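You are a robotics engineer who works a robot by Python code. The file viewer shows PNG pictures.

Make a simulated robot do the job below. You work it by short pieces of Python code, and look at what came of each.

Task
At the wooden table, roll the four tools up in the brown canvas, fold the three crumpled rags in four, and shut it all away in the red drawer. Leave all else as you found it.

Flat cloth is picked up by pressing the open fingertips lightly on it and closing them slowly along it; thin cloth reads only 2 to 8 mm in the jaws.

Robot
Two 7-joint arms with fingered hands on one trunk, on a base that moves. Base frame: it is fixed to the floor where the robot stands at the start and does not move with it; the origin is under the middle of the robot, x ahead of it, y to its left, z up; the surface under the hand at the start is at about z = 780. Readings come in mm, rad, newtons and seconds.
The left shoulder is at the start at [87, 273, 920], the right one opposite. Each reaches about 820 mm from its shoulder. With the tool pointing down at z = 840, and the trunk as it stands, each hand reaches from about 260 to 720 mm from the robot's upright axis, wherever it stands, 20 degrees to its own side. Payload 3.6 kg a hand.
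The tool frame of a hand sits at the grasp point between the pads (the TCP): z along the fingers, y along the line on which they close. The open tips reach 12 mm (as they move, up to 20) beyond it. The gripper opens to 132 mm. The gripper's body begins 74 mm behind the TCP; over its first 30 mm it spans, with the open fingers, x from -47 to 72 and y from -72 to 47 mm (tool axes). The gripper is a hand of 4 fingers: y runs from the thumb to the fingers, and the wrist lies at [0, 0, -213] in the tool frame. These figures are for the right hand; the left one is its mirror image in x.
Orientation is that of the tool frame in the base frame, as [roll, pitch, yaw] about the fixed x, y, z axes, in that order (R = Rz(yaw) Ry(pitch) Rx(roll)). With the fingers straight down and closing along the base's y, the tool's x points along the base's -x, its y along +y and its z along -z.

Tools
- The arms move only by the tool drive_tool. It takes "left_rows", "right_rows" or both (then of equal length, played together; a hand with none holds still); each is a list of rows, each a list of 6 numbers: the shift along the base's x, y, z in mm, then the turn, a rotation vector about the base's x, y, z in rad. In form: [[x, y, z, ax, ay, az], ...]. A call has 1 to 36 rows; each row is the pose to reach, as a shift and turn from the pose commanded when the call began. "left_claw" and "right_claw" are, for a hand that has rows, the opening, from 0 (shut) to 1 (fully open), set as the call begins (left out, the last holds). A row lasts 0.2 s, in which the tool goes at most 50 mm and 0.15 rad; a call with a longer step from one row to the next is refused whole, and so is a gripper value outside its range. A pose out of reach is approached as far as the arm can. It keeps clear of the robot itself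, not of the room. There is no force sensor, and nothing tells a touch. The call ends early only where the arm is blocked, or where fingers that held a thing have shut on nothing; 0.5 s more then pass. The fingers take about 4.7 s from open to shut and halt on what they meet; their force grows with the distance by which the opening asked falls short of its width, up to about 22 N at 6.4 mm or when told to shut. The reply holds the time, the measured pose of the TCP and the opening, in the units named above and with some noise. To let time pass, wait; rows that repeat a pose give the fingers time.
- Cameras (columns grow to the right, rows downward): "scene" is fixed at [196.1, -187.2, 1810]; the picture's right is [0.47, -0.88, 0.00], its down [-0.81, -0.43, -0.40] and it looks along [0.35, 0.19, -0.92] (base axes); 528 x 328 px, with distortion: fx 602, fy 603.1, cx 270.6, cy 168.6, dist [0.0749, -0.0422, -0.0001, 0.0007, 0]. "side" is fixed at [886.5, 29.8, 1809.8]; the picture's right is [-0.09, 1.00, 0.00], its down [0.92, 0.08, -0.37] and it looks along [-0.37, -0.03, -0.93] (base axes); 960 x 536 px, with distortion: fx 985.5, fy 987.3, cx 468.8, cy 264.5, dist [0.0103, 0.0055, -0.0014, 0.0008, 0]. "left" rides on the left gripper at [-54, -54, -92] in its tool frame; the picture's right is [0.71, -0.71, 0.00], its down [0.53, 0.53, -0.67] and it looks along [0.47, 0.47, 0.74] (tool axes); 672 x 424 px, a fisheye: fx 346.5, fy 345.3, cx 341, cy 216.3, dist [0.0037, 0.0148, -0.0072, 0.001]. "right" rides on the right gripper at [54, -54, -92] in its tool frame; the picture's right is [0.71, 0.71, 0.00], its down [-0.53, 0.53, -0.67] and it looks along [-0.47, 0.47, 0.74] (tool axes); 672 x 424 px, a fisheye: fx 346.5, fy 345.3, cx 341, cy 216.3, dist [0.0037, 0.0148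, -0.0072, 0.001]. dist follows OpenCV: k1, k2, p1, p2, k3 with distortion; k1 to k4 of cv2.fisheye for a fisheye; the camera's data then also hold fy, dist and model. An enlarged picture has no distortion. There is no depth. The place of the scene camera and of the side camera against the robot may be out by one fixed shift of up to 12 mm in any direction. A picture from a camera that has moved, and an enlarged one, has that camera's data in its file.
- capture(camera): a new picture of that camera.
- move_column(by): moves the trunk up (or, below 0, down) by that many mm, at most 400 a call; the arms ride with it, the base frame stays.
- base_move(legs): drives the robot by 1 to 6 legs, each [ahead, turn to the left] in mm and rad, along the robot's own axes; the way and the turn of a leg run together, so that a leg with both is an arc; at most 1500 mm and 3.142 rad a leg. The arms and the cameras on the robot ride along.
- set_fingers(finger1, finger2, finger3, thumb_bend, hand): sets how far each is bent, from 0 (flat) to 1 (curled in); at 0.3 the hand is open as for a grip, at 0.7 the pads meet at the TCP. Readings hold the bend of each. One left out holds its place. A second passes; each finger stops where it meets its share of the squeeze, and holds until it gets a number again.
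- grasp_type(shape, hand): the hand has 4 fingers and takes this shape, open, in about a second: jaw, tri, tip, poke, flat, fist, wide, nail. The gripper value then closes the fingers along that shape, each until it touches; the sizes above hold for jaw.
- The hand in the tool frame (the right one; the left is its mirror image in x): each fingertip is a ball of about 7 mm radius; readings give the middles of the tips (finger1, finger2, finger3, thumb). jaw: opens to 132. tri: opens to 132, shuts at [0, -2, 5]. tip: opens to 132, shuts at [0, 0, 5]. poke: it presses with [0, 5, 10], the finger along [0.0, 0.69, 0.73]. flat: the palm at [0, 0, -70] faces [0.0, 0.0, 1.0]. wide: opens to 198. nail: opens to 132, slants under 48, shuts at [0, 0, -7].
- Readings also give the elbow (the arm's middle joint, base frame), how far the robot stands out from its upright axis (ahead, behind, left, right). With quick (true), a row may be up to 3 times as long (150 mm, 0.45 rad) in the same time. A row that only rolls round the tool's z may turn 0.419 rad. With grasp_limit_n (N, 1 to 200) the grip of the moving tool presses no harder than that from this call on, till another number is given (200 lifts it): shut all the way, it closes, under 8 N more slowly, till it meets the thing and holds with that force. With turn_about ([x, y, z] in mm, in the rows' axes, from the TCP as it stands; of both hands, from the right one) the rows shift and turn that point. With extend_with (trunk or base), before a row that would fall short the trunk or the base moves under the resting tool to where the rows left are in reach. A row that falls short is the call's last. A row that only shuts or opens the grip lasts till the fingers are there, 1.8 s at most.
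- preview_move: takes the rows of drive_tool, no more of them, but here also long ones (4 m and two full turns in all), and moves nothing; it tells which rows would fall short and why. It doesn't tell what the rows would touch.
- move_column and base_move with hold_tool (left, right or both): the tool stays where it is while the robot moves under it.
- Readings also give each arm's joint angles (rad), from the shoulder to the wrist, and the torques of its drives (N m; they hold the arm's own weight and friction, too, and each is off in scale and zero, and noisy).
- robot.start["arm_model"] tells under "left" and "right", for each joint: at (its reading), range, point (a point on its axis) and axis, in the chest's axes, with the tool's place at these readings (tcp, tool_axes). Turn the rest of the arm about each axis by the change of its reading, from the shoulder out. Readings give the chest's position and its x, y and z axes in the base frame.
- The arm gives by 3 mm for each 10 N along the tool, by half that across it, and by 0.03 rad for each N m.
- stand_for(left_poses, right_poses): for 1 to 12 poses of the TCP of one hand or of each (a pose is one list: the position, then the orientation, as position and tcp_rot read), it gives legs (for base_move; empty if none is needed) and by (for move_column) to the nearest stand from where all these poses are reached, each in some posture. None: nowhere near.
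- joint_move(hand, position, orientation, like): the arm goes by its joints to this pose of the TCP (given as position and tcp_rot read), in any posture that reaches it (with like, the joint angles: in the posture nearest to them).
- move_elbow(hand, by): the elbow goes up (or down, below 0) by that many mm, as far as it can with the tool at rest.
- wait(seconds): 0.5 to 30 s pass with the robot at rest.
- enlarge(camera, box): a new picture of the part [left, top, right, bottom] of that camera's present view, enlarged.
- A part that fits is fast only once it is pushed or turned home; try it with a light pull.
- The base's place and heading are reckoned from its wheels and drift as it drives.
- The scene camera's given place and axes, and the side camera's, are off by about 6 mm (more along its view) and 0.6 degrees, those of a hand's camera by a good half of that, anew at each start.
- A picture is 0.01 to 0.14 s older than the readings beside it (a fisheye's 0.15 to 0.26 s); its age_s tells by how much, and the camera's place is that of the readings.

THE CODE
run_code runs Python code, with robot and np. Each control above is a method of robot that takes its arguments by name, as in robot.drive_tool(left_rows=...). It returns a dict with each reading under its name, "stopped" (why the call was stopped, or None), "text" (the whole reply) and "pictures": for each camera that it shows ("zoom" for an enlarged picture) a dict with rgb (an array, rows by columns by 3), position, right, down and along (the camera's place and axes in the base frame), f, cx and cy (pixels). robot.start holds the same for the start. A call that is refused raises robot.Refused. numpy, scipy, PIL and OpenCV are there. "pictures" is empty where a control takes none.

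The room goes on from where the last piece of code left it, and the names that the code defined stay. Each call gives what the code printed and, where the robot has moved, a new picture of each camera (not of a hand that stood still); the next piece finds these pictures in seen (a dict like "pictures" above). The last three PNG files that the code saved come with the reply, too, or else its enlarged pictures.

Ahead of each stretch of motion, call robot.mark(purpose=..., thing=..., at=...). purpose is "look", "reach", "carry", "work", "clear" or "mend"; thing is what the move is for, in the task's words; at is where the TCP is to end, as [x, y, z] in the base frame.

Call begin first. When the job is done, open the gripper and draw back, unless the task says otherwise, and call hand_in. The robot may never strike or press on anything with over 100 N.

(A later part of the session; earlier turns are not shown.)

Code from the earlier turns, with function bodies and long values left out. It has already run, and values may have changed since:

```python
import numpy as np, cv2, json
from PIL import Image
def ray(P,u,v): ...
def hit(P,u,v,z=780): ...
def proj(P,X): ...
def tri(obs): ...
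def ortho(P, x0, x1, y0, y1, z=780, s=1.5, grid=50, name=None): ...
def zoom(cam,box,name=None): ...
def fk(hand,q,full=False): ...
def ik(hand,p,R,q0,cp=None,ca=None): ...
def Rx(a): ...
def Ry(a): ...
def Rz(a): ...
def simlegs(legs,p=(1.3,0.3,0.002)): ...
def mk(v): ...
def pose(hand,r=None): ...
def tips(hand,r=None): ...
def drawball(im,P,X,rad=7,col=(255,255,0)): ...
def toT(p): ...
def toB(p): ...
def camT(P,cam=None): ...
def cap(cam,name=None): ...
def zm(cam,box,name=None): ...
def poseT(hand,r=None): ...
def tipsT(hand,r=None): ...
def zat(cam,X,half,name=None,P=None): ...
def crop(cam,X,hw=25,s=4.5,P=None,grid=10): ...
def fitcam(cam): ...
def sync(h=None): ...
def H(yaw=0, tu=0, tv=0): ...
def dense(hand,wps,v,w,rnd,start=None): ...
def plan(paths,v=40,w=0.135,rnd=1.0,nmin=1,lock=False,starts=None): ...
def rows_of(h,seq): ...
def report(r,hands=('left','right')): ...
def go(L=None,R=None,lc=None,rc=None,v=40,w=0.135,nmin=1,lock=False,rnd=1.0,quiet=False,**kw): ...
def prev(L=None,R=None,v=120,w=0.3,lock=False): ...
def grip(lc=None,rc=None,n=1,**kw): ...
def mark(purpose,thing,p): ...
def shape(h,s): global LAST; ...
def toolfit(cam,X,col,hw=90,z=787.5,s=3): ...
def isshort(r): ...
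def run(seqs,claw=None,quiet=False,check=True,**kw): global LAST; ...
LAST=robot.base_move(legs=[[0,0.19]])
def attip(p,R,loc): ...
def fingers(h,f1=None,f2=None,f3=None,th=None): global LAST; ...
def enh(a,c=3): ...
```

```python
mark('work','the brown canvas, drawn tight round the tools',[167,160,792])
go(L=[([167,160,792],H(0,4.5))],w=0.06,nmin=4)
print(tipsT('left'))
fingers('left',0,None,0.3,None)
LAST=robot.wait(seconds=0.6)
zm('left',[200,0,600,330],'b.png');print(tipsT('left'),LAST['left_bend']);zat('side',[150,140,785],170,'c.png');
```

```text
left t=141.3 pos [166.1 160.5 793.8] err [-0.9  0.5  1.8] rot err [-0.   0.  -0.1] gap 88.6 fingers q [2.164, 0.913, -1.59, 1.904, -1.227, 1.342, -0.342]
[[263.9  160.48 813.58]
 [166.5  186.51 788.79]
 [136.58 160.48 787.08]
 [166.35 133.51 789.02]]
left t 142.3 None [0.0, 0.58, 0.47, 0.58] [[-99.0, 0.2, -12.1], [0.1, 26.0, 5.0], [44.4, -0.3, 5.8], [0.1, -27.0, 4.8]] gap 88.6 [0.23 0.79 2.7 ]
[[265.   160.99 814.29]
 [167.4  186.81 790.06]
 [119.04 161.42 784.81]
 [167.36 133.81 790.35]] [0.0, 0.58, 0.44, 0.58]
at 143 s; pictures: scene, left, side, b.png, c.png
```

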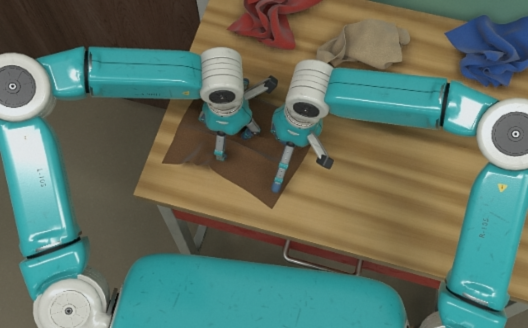

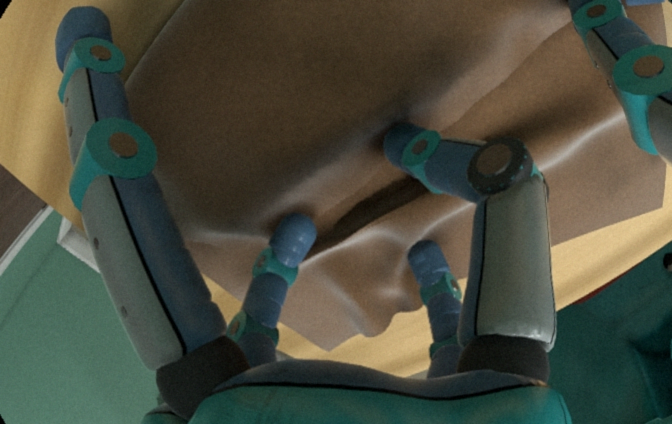

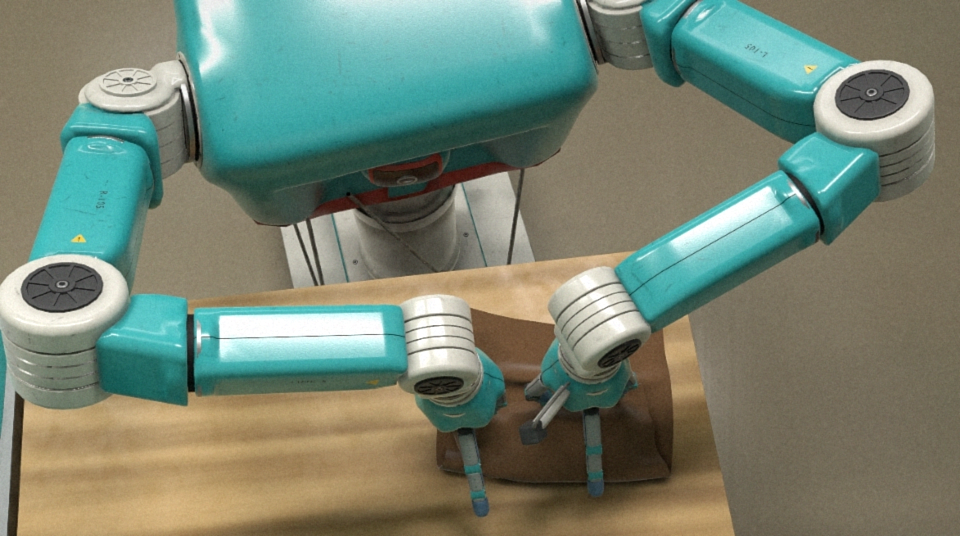

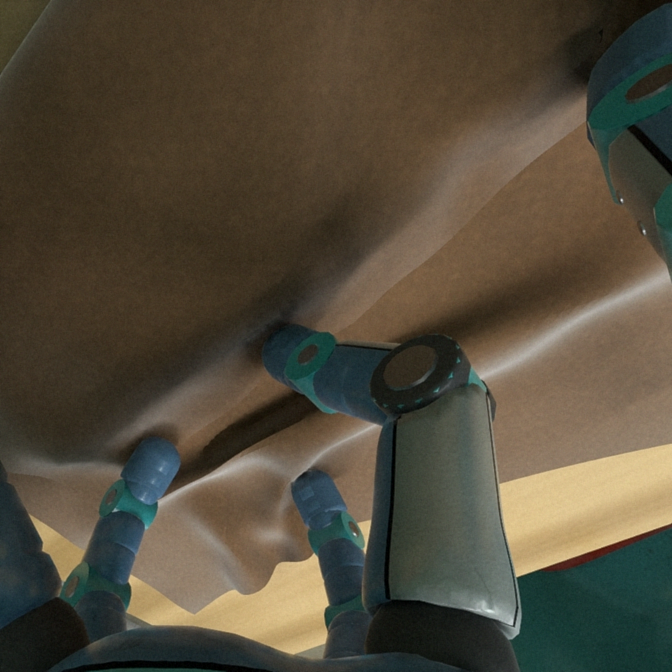

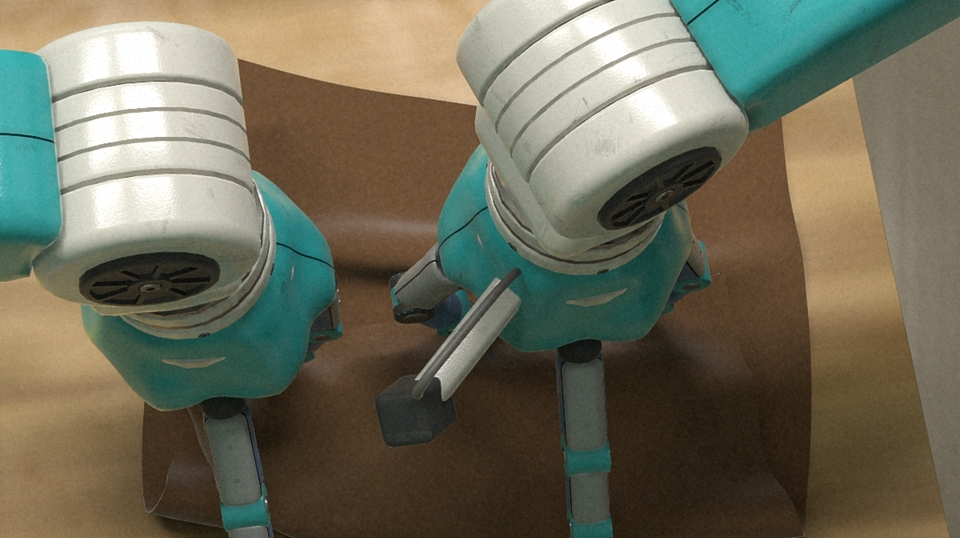

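```python
go(L=[([167,160,794.3],None,1,2),([167,160,796],None,1,7)],rnd=0)
print(tipsT('left'),LAST['left_bend'])
zm('left',[200,0,600,330],'b.png');zat('side',[150,140,785],170,'c.png');
```

```text
left t=145.3 pos [166.7 161.4 795.9] err [-0.3  1.4 -0.1] rot err [-0.   0.3 -0. ] gap 88.6 fingers q [2.168, 0.915, -1.587, 1.899, -1.218, 1.351, -0.349]
[[264.59 161.57 815.19]
 [167.02 187.4  790.89]
 [ 96.27 161.53 784.63]
 [166.98 134.4  791.12]] [0.0, 0.58, 0.31, 0.58]
at 145 s; pictures: scene, side, b.png, c.png
```

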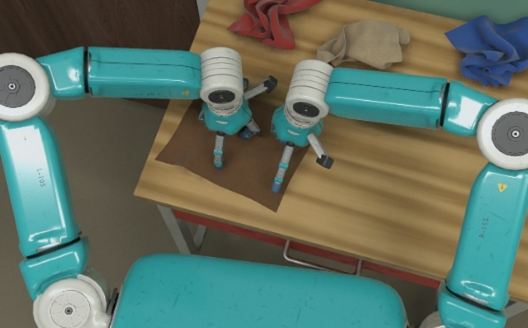

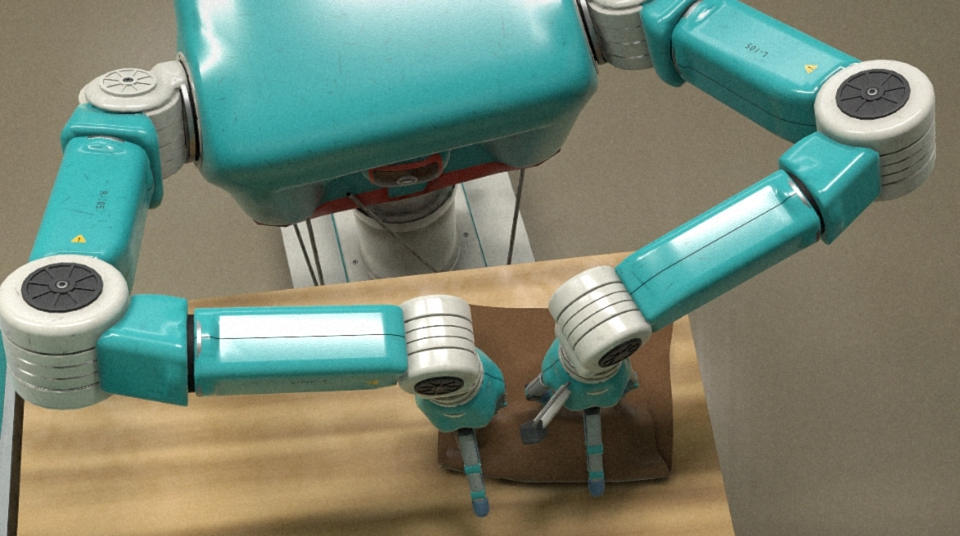

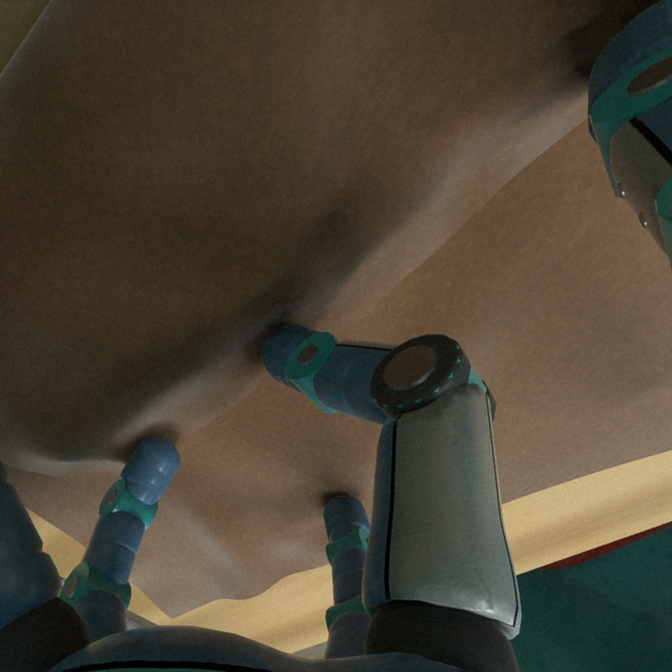

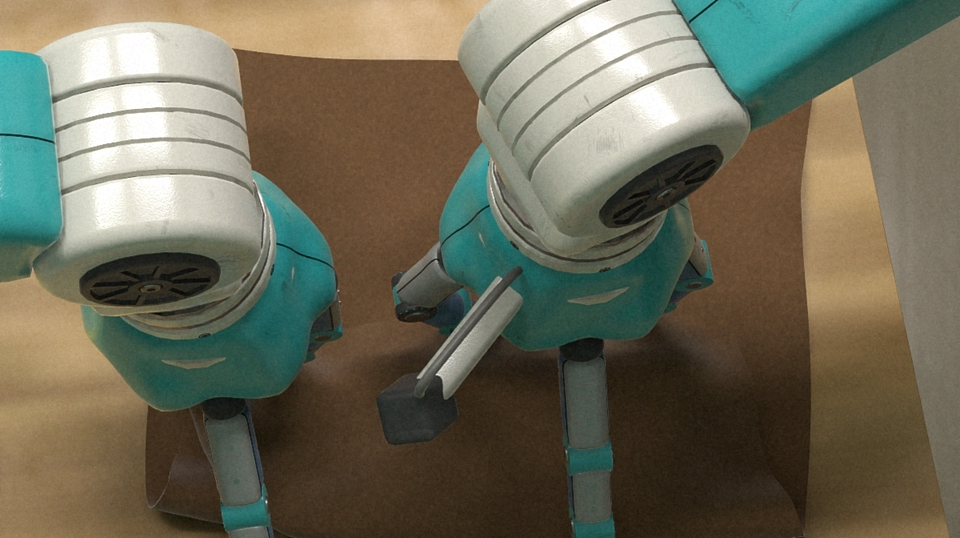

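```python
print(poseT('left')); print(poseT('right'))
print(tipsT('left')); print(tipsT('right'))
P=cap('side','a.png')
Z=zat('side',[160,150,785],190,'b.png')
Z2=zat('scene',[160,150,785],190,'c.png')
```

```text
(array([166.74, 161.41, 795.9 ]), array([[-1.  ,  0.  ,  0.07],
       [ 0.  ,  1.  , -0.  ],
       [-0.07, -0.  , -1.  ]]))
(array([175.74,  48.99, 806.2 ]), array([[-1.  , -0.01,  0.05],
       [-0.  ,  0.99,  0.14],
       [-0.05,  0.14, -0.99]]))
[[264.59 161.57 815.19]
 [167.02 187.4  790.89]
 [ 96.27 161.53 784.63]
 [166.98 134.4  791.12]]
[[ 73.95  47.42 815.45]
 [175.83  56.58 800.3 ]
 [275.54  47.27 824.59]
 [176.55  44.08 798.07]]
at 145 s; pictures: a.png, b.png, c.png
```

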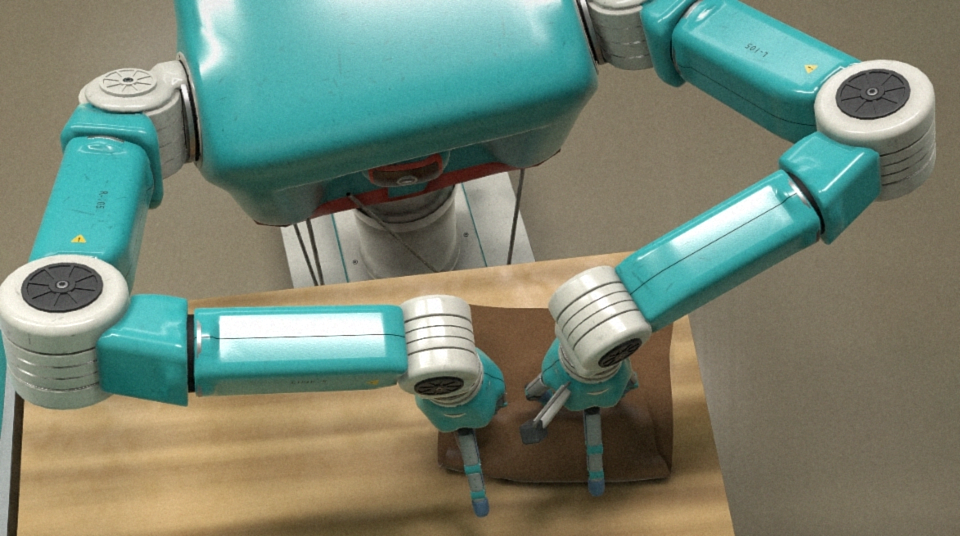

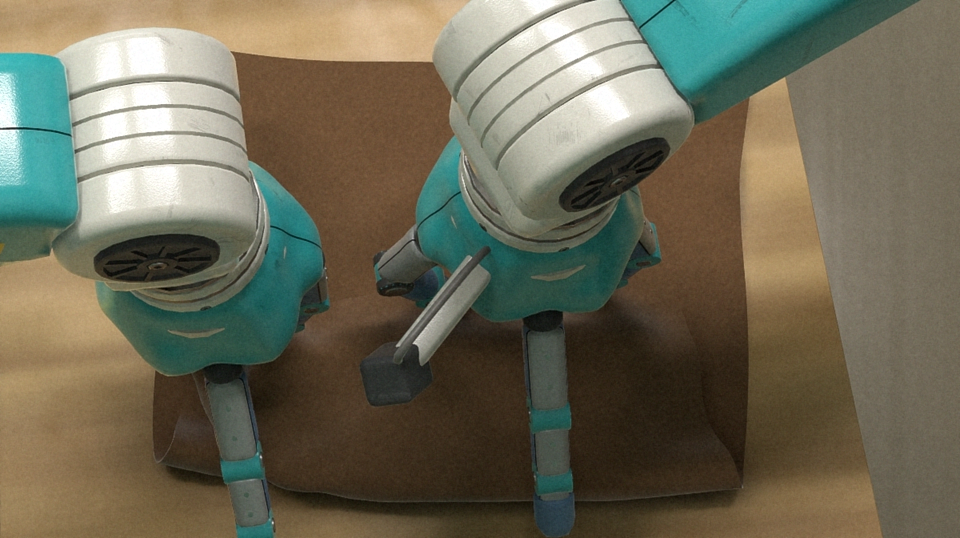

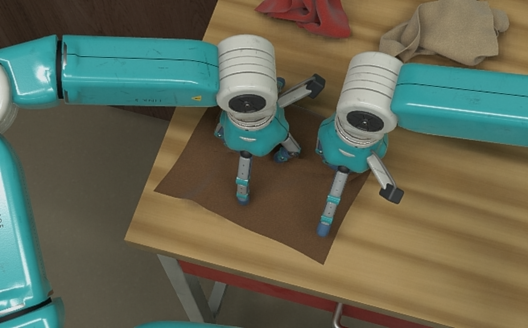

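```python
PL=cap('left');PR=cap('right')
Image.fromarray(cv2.resize(enh(PL['rgb']),None,fx=1.6,fy=1.6,interpolation=cv2.INTER_CUBIC)).save('a.png')
Image.fromarray(cv2.resize(enh(PR['rgb']),None,fx=1.6,fy=1.6,interpolation=cv2.INTER_CUBIC)).save('b.png')
```

```text
at 145 s; pictures: a.png, b.png
```

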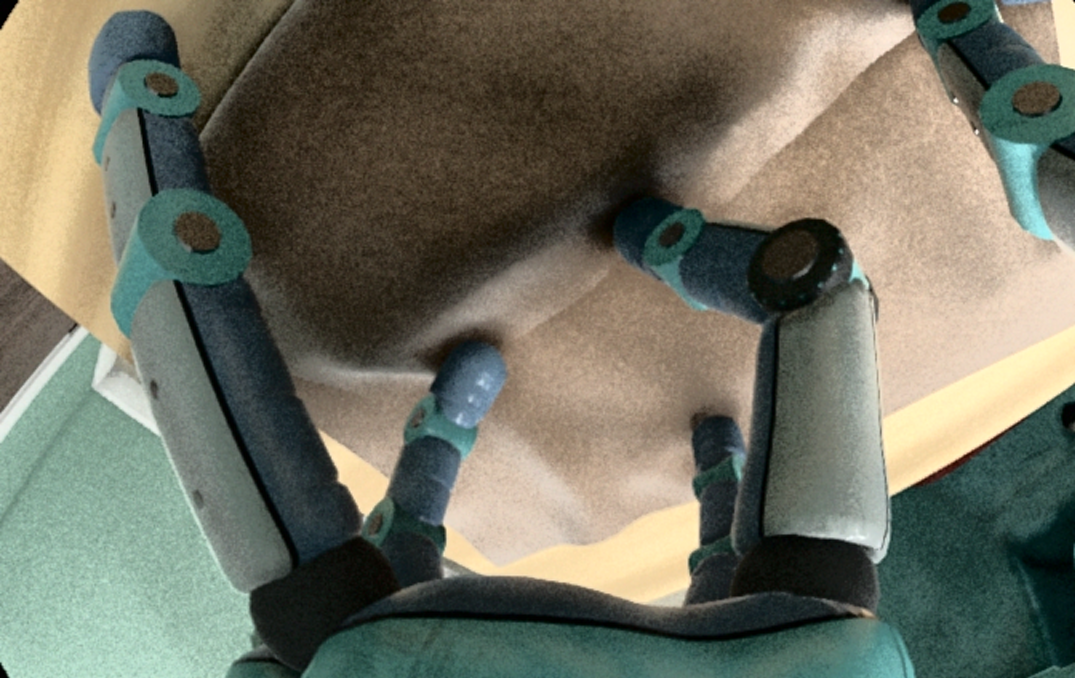

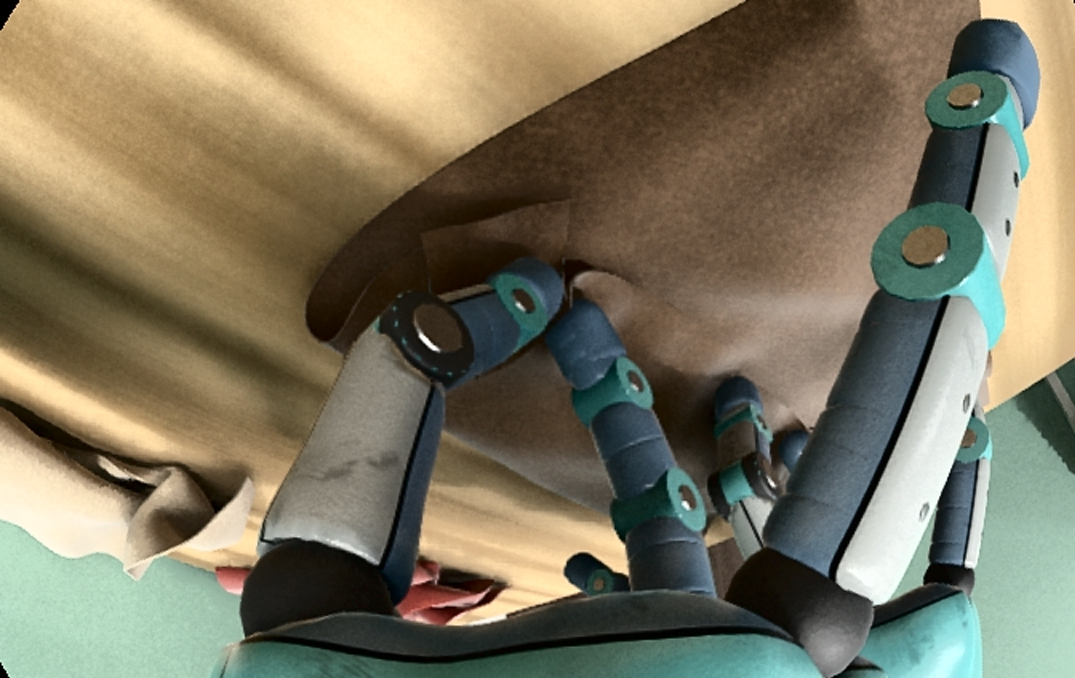

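```python
mark('work','brown canvas',[167,160,793])
go(L=[attip([167,160,791],H(0,-3),[0,0,5])])
fingers('left',None,None,0.57,None)
print(tipsT('left'))
go(L=[attip([166,160,790],H(0,3),[0,0,5])+(6,3)])
print(tipsT('left'))
PL=cap('left');Image.fromarray(cv2.resize(enh(PL['rgb']),None,fx=1.6,fy=1.6,interpolation=cv2.INTER_CUBIC)).save('a.png')
```

```text
left t=146.0 pos [166.6 160.9 796. ] err [-0.6  0.9  0. ] rot err [-0.3 -0.  -0. ] gap 88.6 fingers q [2.136, 0.876, -1.573, 1.785, -1.112, 1.426, -0.438]
left t 147.2 None [0.0, 0.58, 0.49, 0.58] [[-99.0, 0.2, -12.1], [0.1, 26.0, 5.0], [39.3, 0.1, 10.1], [0.1, -27.0, 4.8]] gap 88.6 [-0.41  0.97 -0.19]
[[266.34 161.2  802.94]
 [166.51 186.95 790.67]
 [127.1  161.03 787.68]
 [166.51 133.95 791.16]]
left t=148.2 pos [164.8 161.5 795.2] err [-0.9  1.5  0.2] rot err [-0.1 -0.1 -0. ] gap 88.6 fingers q [2.175, 0.913, -1.599, 1.89, -1.194, 1.349, -0.361]
[[263.02 161.68 812.63]
 [165.   187.49 790.16]
 [135.02 161.81 788.88]
 [164.97 134.49 790.44]]
at 148 s; pictures: scene, side, a.png
```

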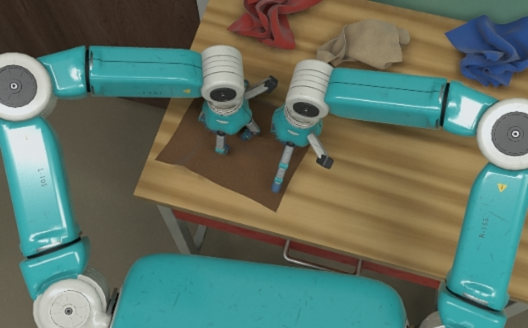

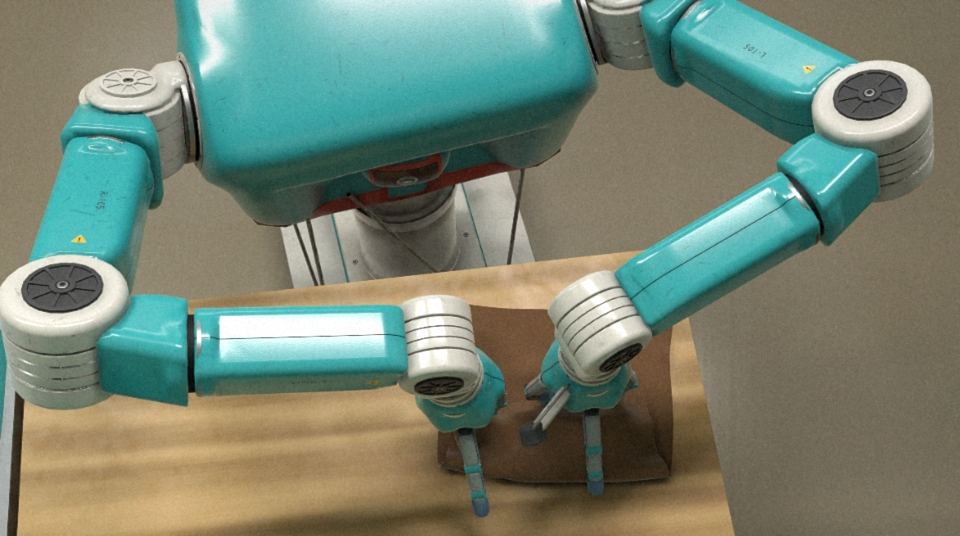

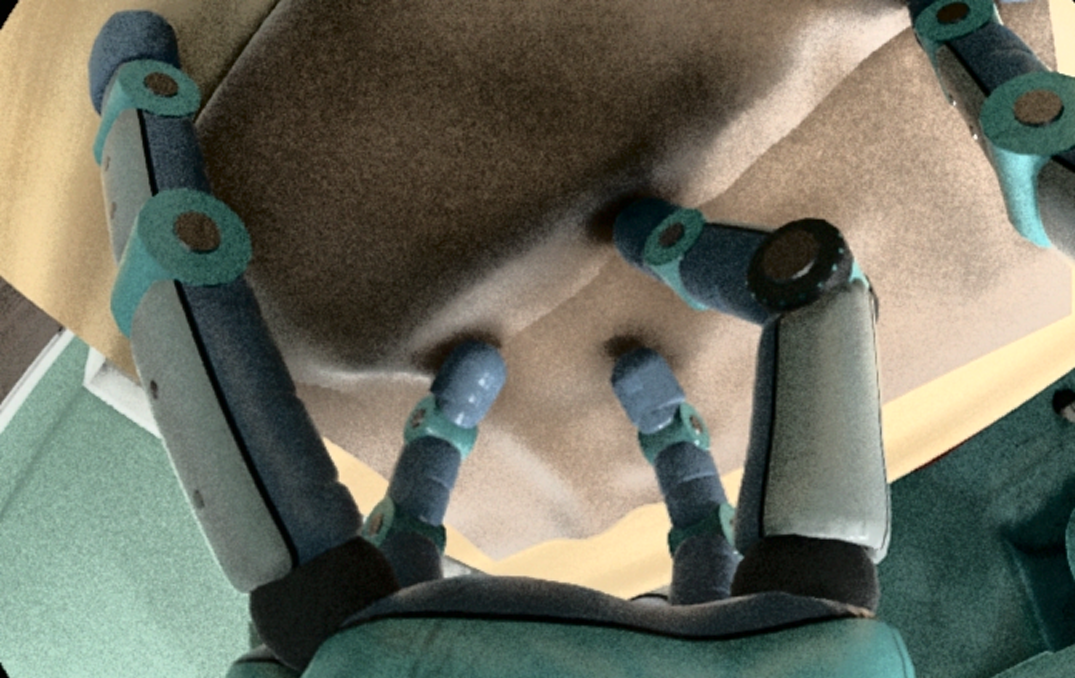

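```python
go(L=[attip([165,160,787.7],H(0,5.7),[0,0,5])+(3,2)])
print(tipsT('left'))
fingers('left',None,None,0.47,None)
print(tipsT('left'))
def lookL(name='a.png',k=1.6):
    P=cap('left');Image.fromarray(cv2.resize(enh(P['rgb']),None,fx=k,fy=k,interpolation=cv2.INTER_CUBIC)).save(name);return P
def lookR(name='b.png',k=1.6):
    P=cap('right');Image.fromarray(cv2.resize(enh(P['rgb']),None,fx=k,fy=k,interpolation=cv2.INTER_CUBIC)).save(name);return P
PL=lookL();PR=lookR()
```

```text
left t=149.0 pos [163.9 160.8 793.9] err [-0.7  0.8  1.2] rot err [-0.   0.1 -0. ] gap 88.6 fingers q [2.182, 0.922, -1.602, 1.932, -1.237, 1.323, -0.323]
[[261.19 160.95 815.63]
 [164.25 186.78 788.9 ]
 [135.39 160.59 785.98]
 [164.21 133.78 789.12]]
left t 149.9 None [0.0, 0.58, 0.51, 0.58] [[-99.0, 0.2, -12.1], [0.1, 26.0, 5.0], [37.7, 0.0, 5.5], [0.1, -27.0, 4.8]] gap 88.6 [0.47 0.75 1.92]
[[262.31 160.92 816.33]
 [165.37 186.75 789.6 ]
 [127.99 160.77 785.44]
 [165.33 133.75 789.82]]
at 150 s; pictures: scene, side, a.png, b.png
```

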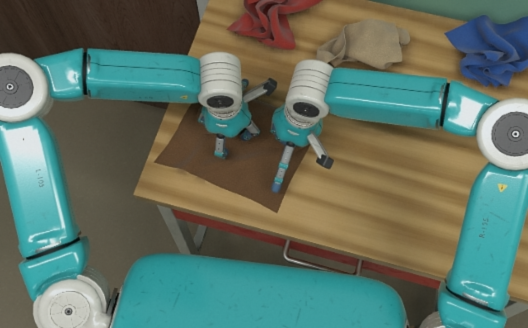

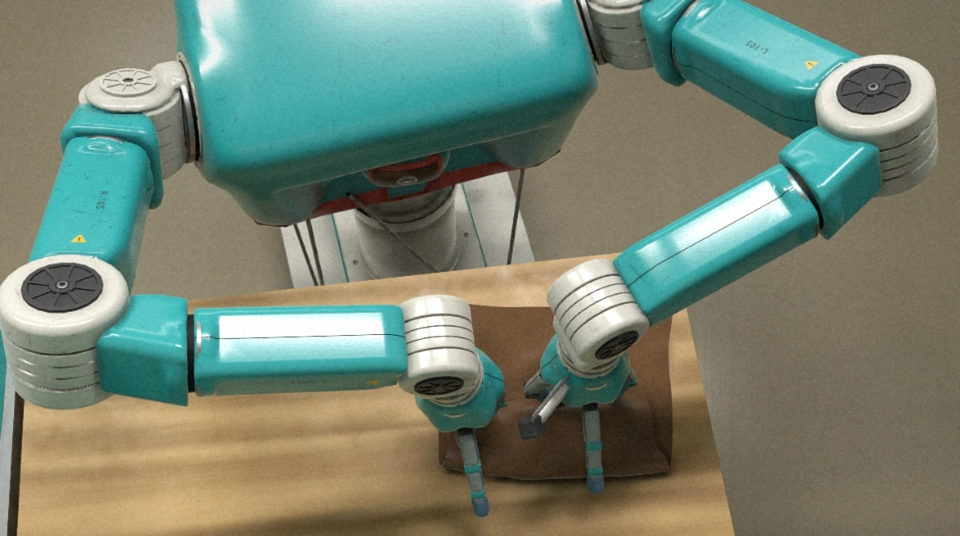

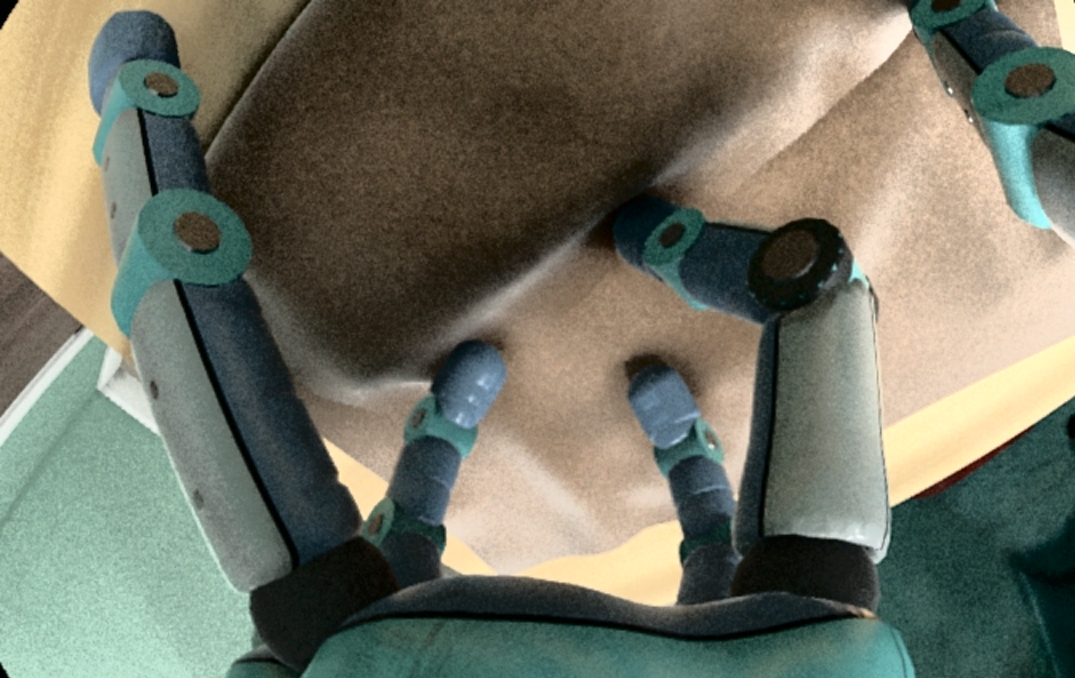

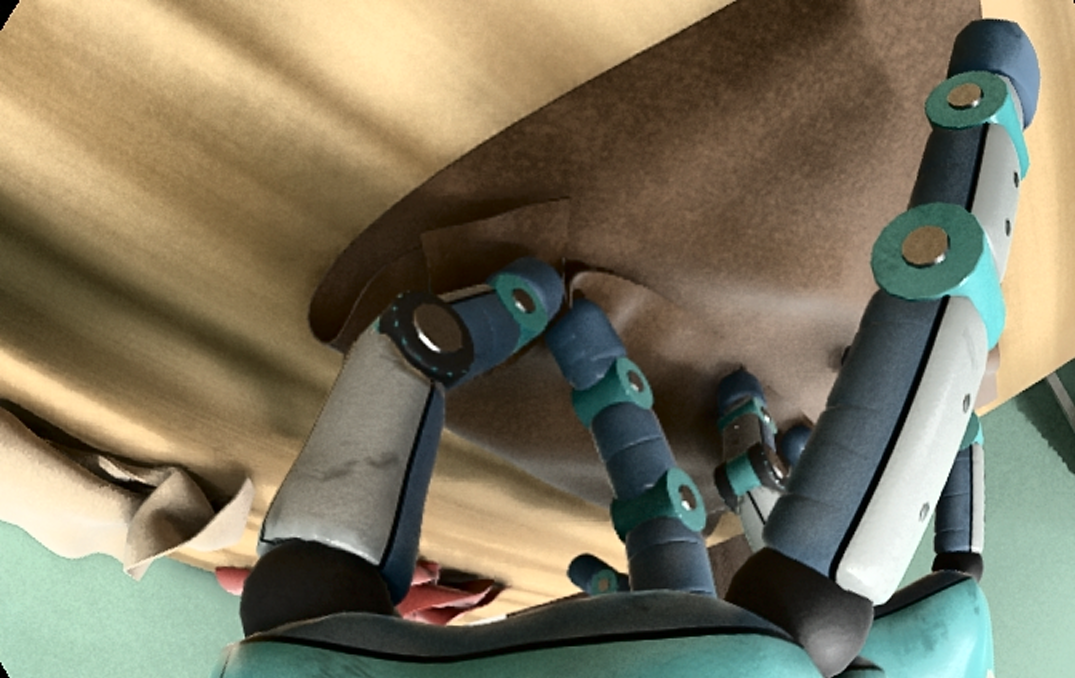

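```python
go(L=[attip([166,160,788.0],H(0,3.8),[0,0,5])+(3,2)])
print(tipsT('left'),LAST['left_bend'])
fingers('left',None,None,0.38,None)
print(tipsT('left'))
PL=lookL();PR=lookR();Z=zat('side',[160,150,785],190,'c.png')
```

```text
left t=150.7 pos [165.4 160.5 794.1] err [-0.3  0.5  1.1] rot err [-0.1  0.   0.1] gap 88.6 fingers q [2.175, 0.913, -1.599, 1.899, -1.21, 1.342, -0.349]
[[263.4  160.83 812.7 ]
 [165.61 186.45 789.06]
 [125.01 159.78 785.32]
 [165.68 133.45 789.35]] [0.0, 0.58, 0.49, 0.58]
left t 151.9 None [0.0, 0.58, 0.43, 0.58] [[-99.0, 0.2, -12.1], [0.1, 26.0, 5.0], [51.5, 0.3, 4.9], [0.1, -27.0, 4.8]] gap 88.4 [-0.05  0.42  1.71]
[[263.62 160.79 813.2 ]
 [165.8  186.41 789.66]
 [114.54 160.63 786.46]
 [165.87 133.41 789.95]]
at 152 s; pictures: scene, side, a.png, b.png, c.png
```

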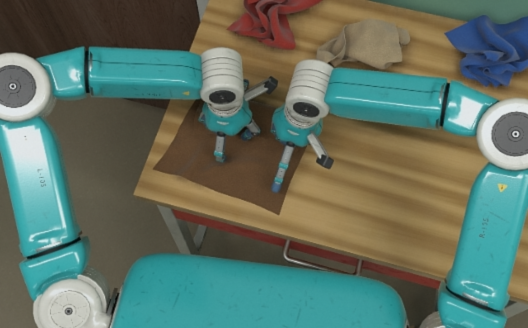

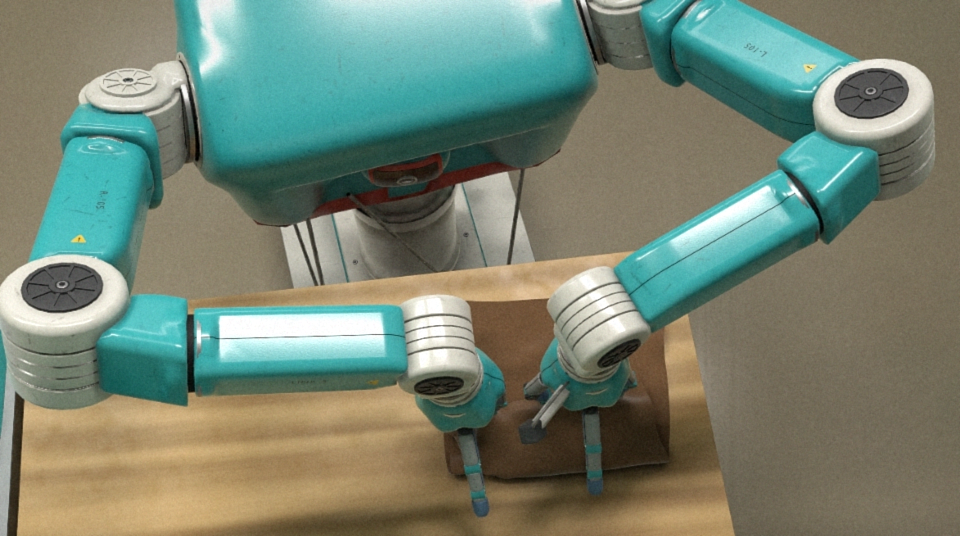

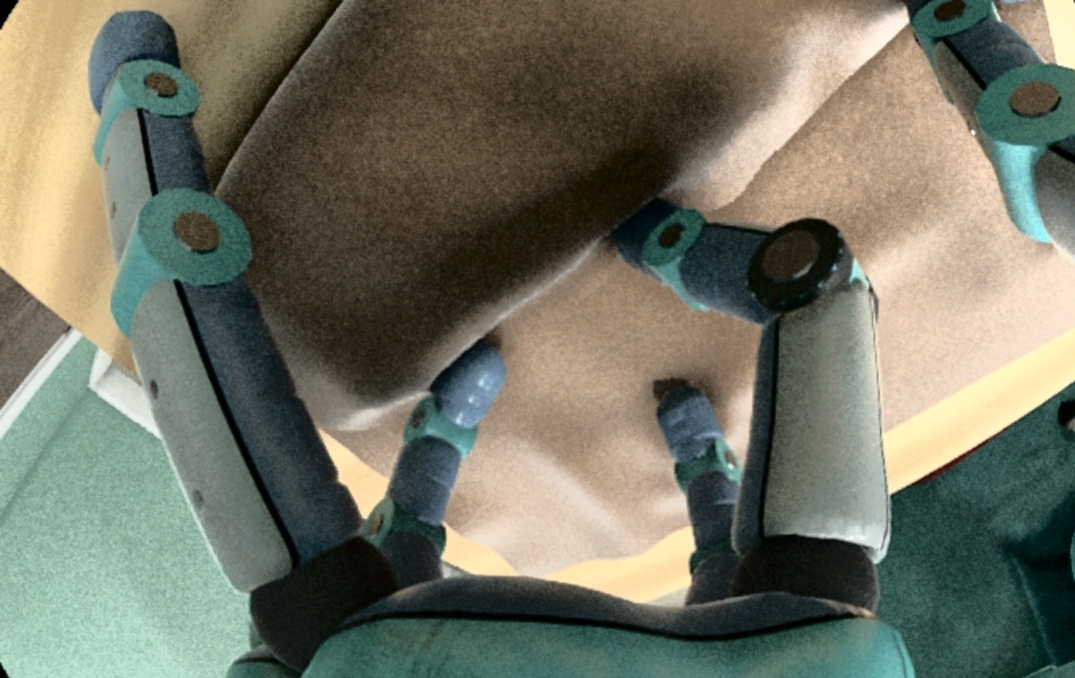

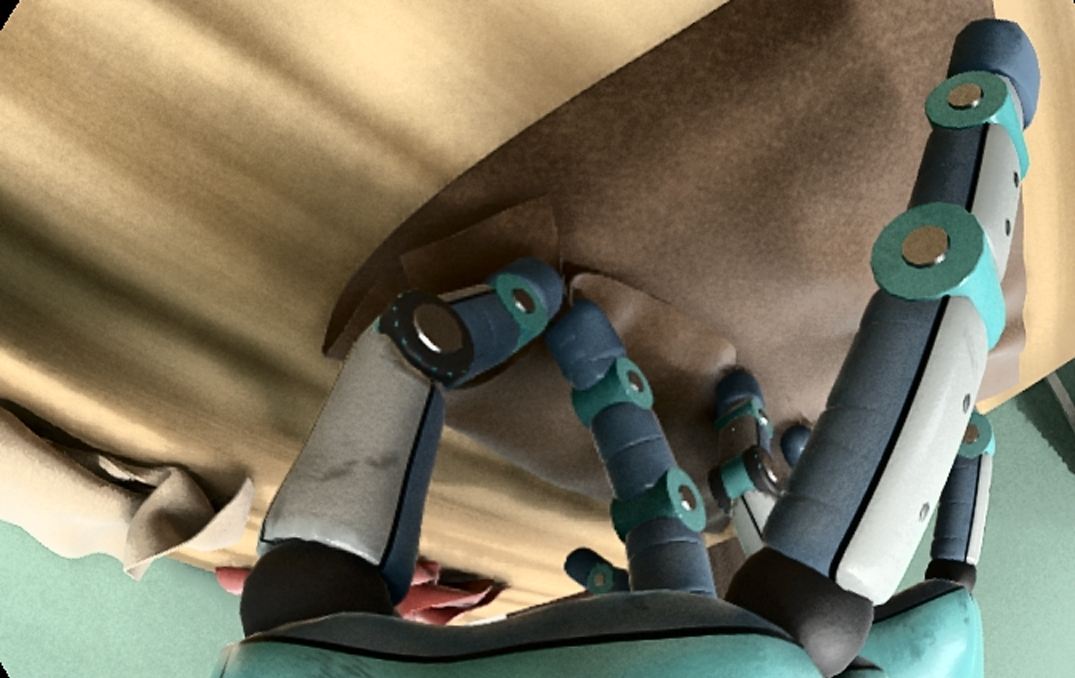

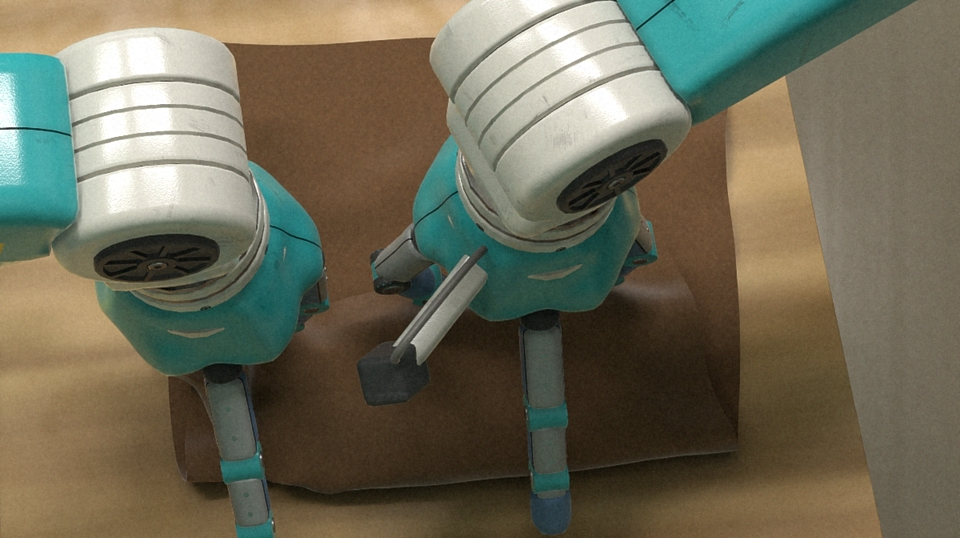

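```python
im,Z=crop('side',[170,150,790],150,3.2,grid=20);Image.fromarray(enh(im,2)).save('a.png')
im,Z=crop('scene',[130,150,781],150,3.2,grid=20);Image.fromarray(enh(im,2)).save('b.png')
PL=cap('left');im=ortho(PL,100,280,20,290,z=797,s=3.5,grid=20);Image.fromarray(enh(im,2)).save('c.png')
```

```text
at 152 s; pictures: a.png, b.png, c.png
```

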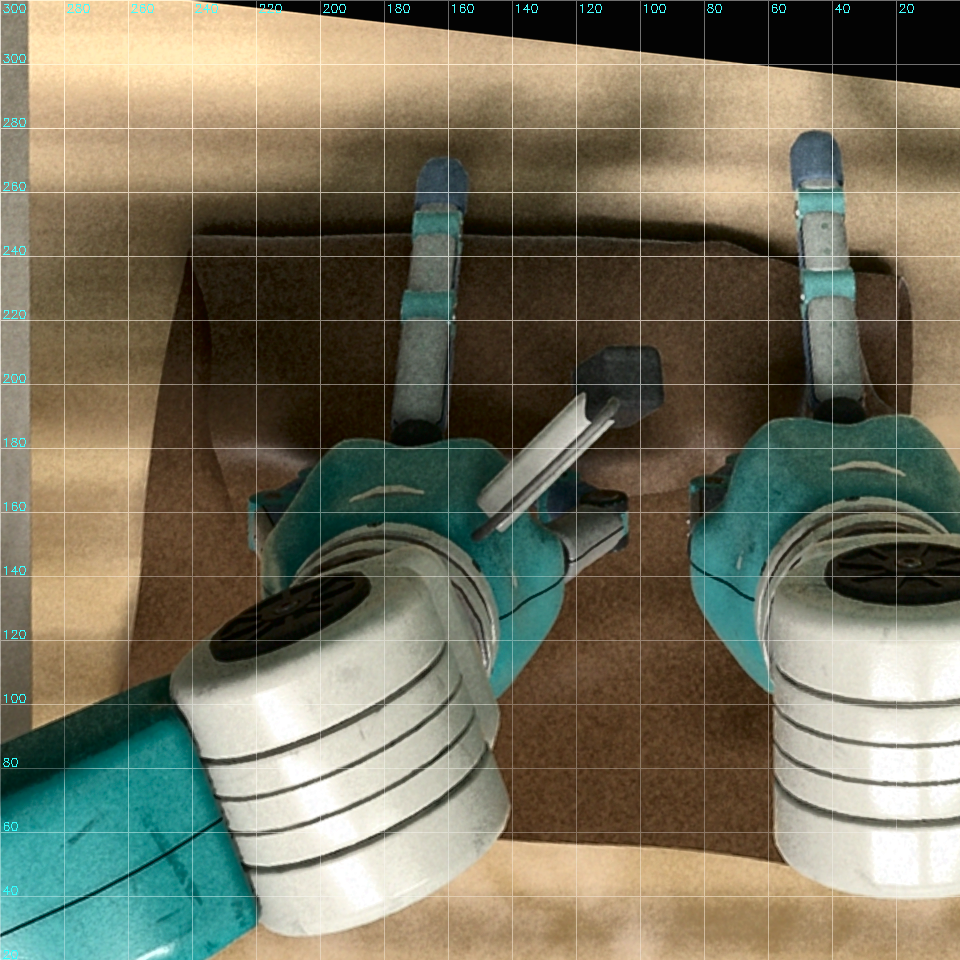

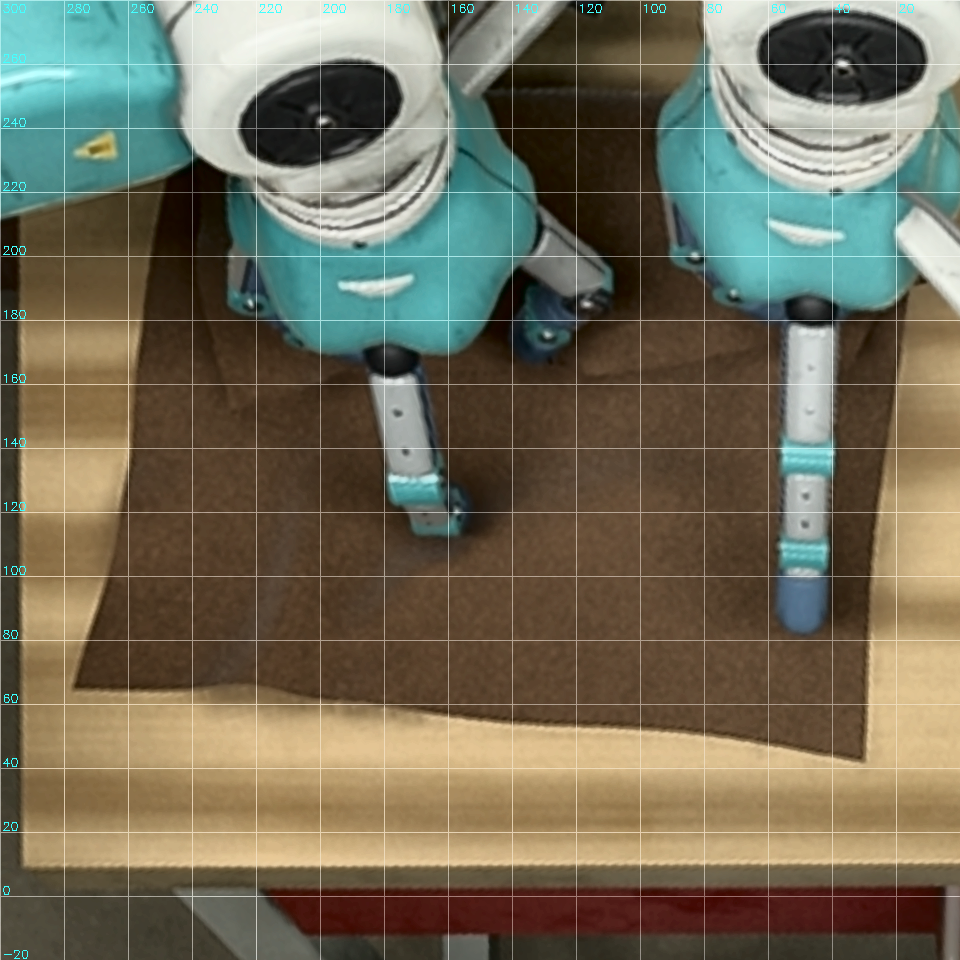

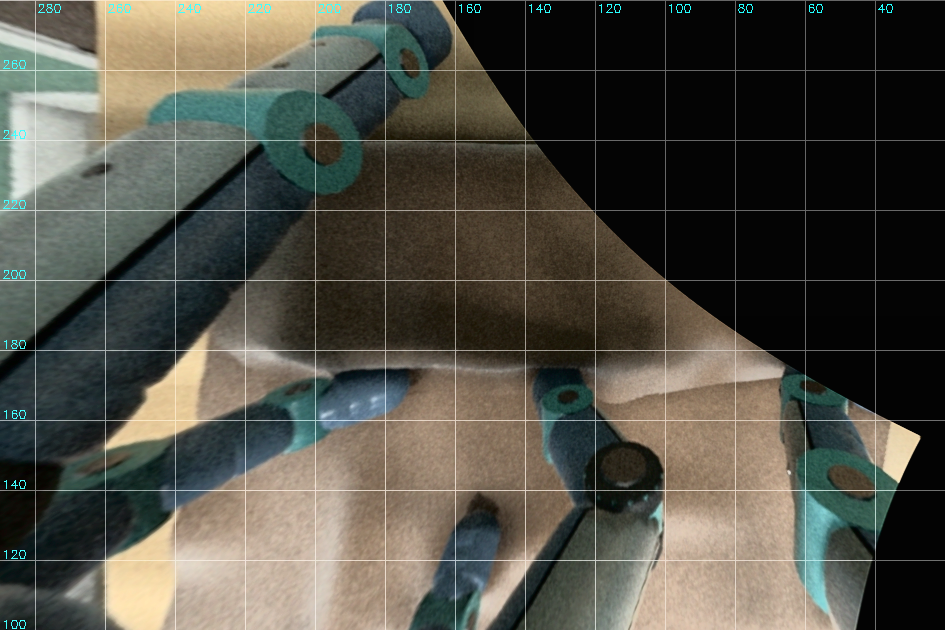

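```python
go(L=[attip([169,160,788.3],H(0,3.0),[0,0,5])+(3,2)])
print(tipsT('left'),LAST['left_bend'])
fingers('left',None,None,0.27,None)
print(tipsT('left'))
PL=lookL();PR=lookR();im,Z=crop('side',[170,150,790],150,3.2,grid=20);Image.fromarray(enh(im,2)).save('c.png')
```

```text
left t=152.8 pos [167.8 161.2 794.2] err [-0.9  1.2  0.9] rot err [-0.3  0.1  0. ] gap 88.4 fingers q [2.166, 0.908, -1.595, 1.876, -1.196, 1.351, -0.37]
[[266.09 161.51 811.23]
 [167.96 187.15 789.06]
 [110.3  161.41 785.01]
 [167.97 134.16 789.55]] [0.0, 0.58, 0.39, 0.58]
left t 154.2 None [0.0, 0.58, 0.37, 0.58] [[-99.0, 0.2, -12.1], [0.1, 26.0, 5.0], [60.9, 0.4, 7.1], [0.1, -27.0, 4.8]] gap 88.4 [-0.31  1.16  2.01]
[[266.71 161.57 812.23]
 [168.53 187.13 790.18]
 [107.95 161.43 785.22]
 [168.6  134.14 790.62]]
at 155 s; pictures: scene, side, a.png, b.png, c.png
```

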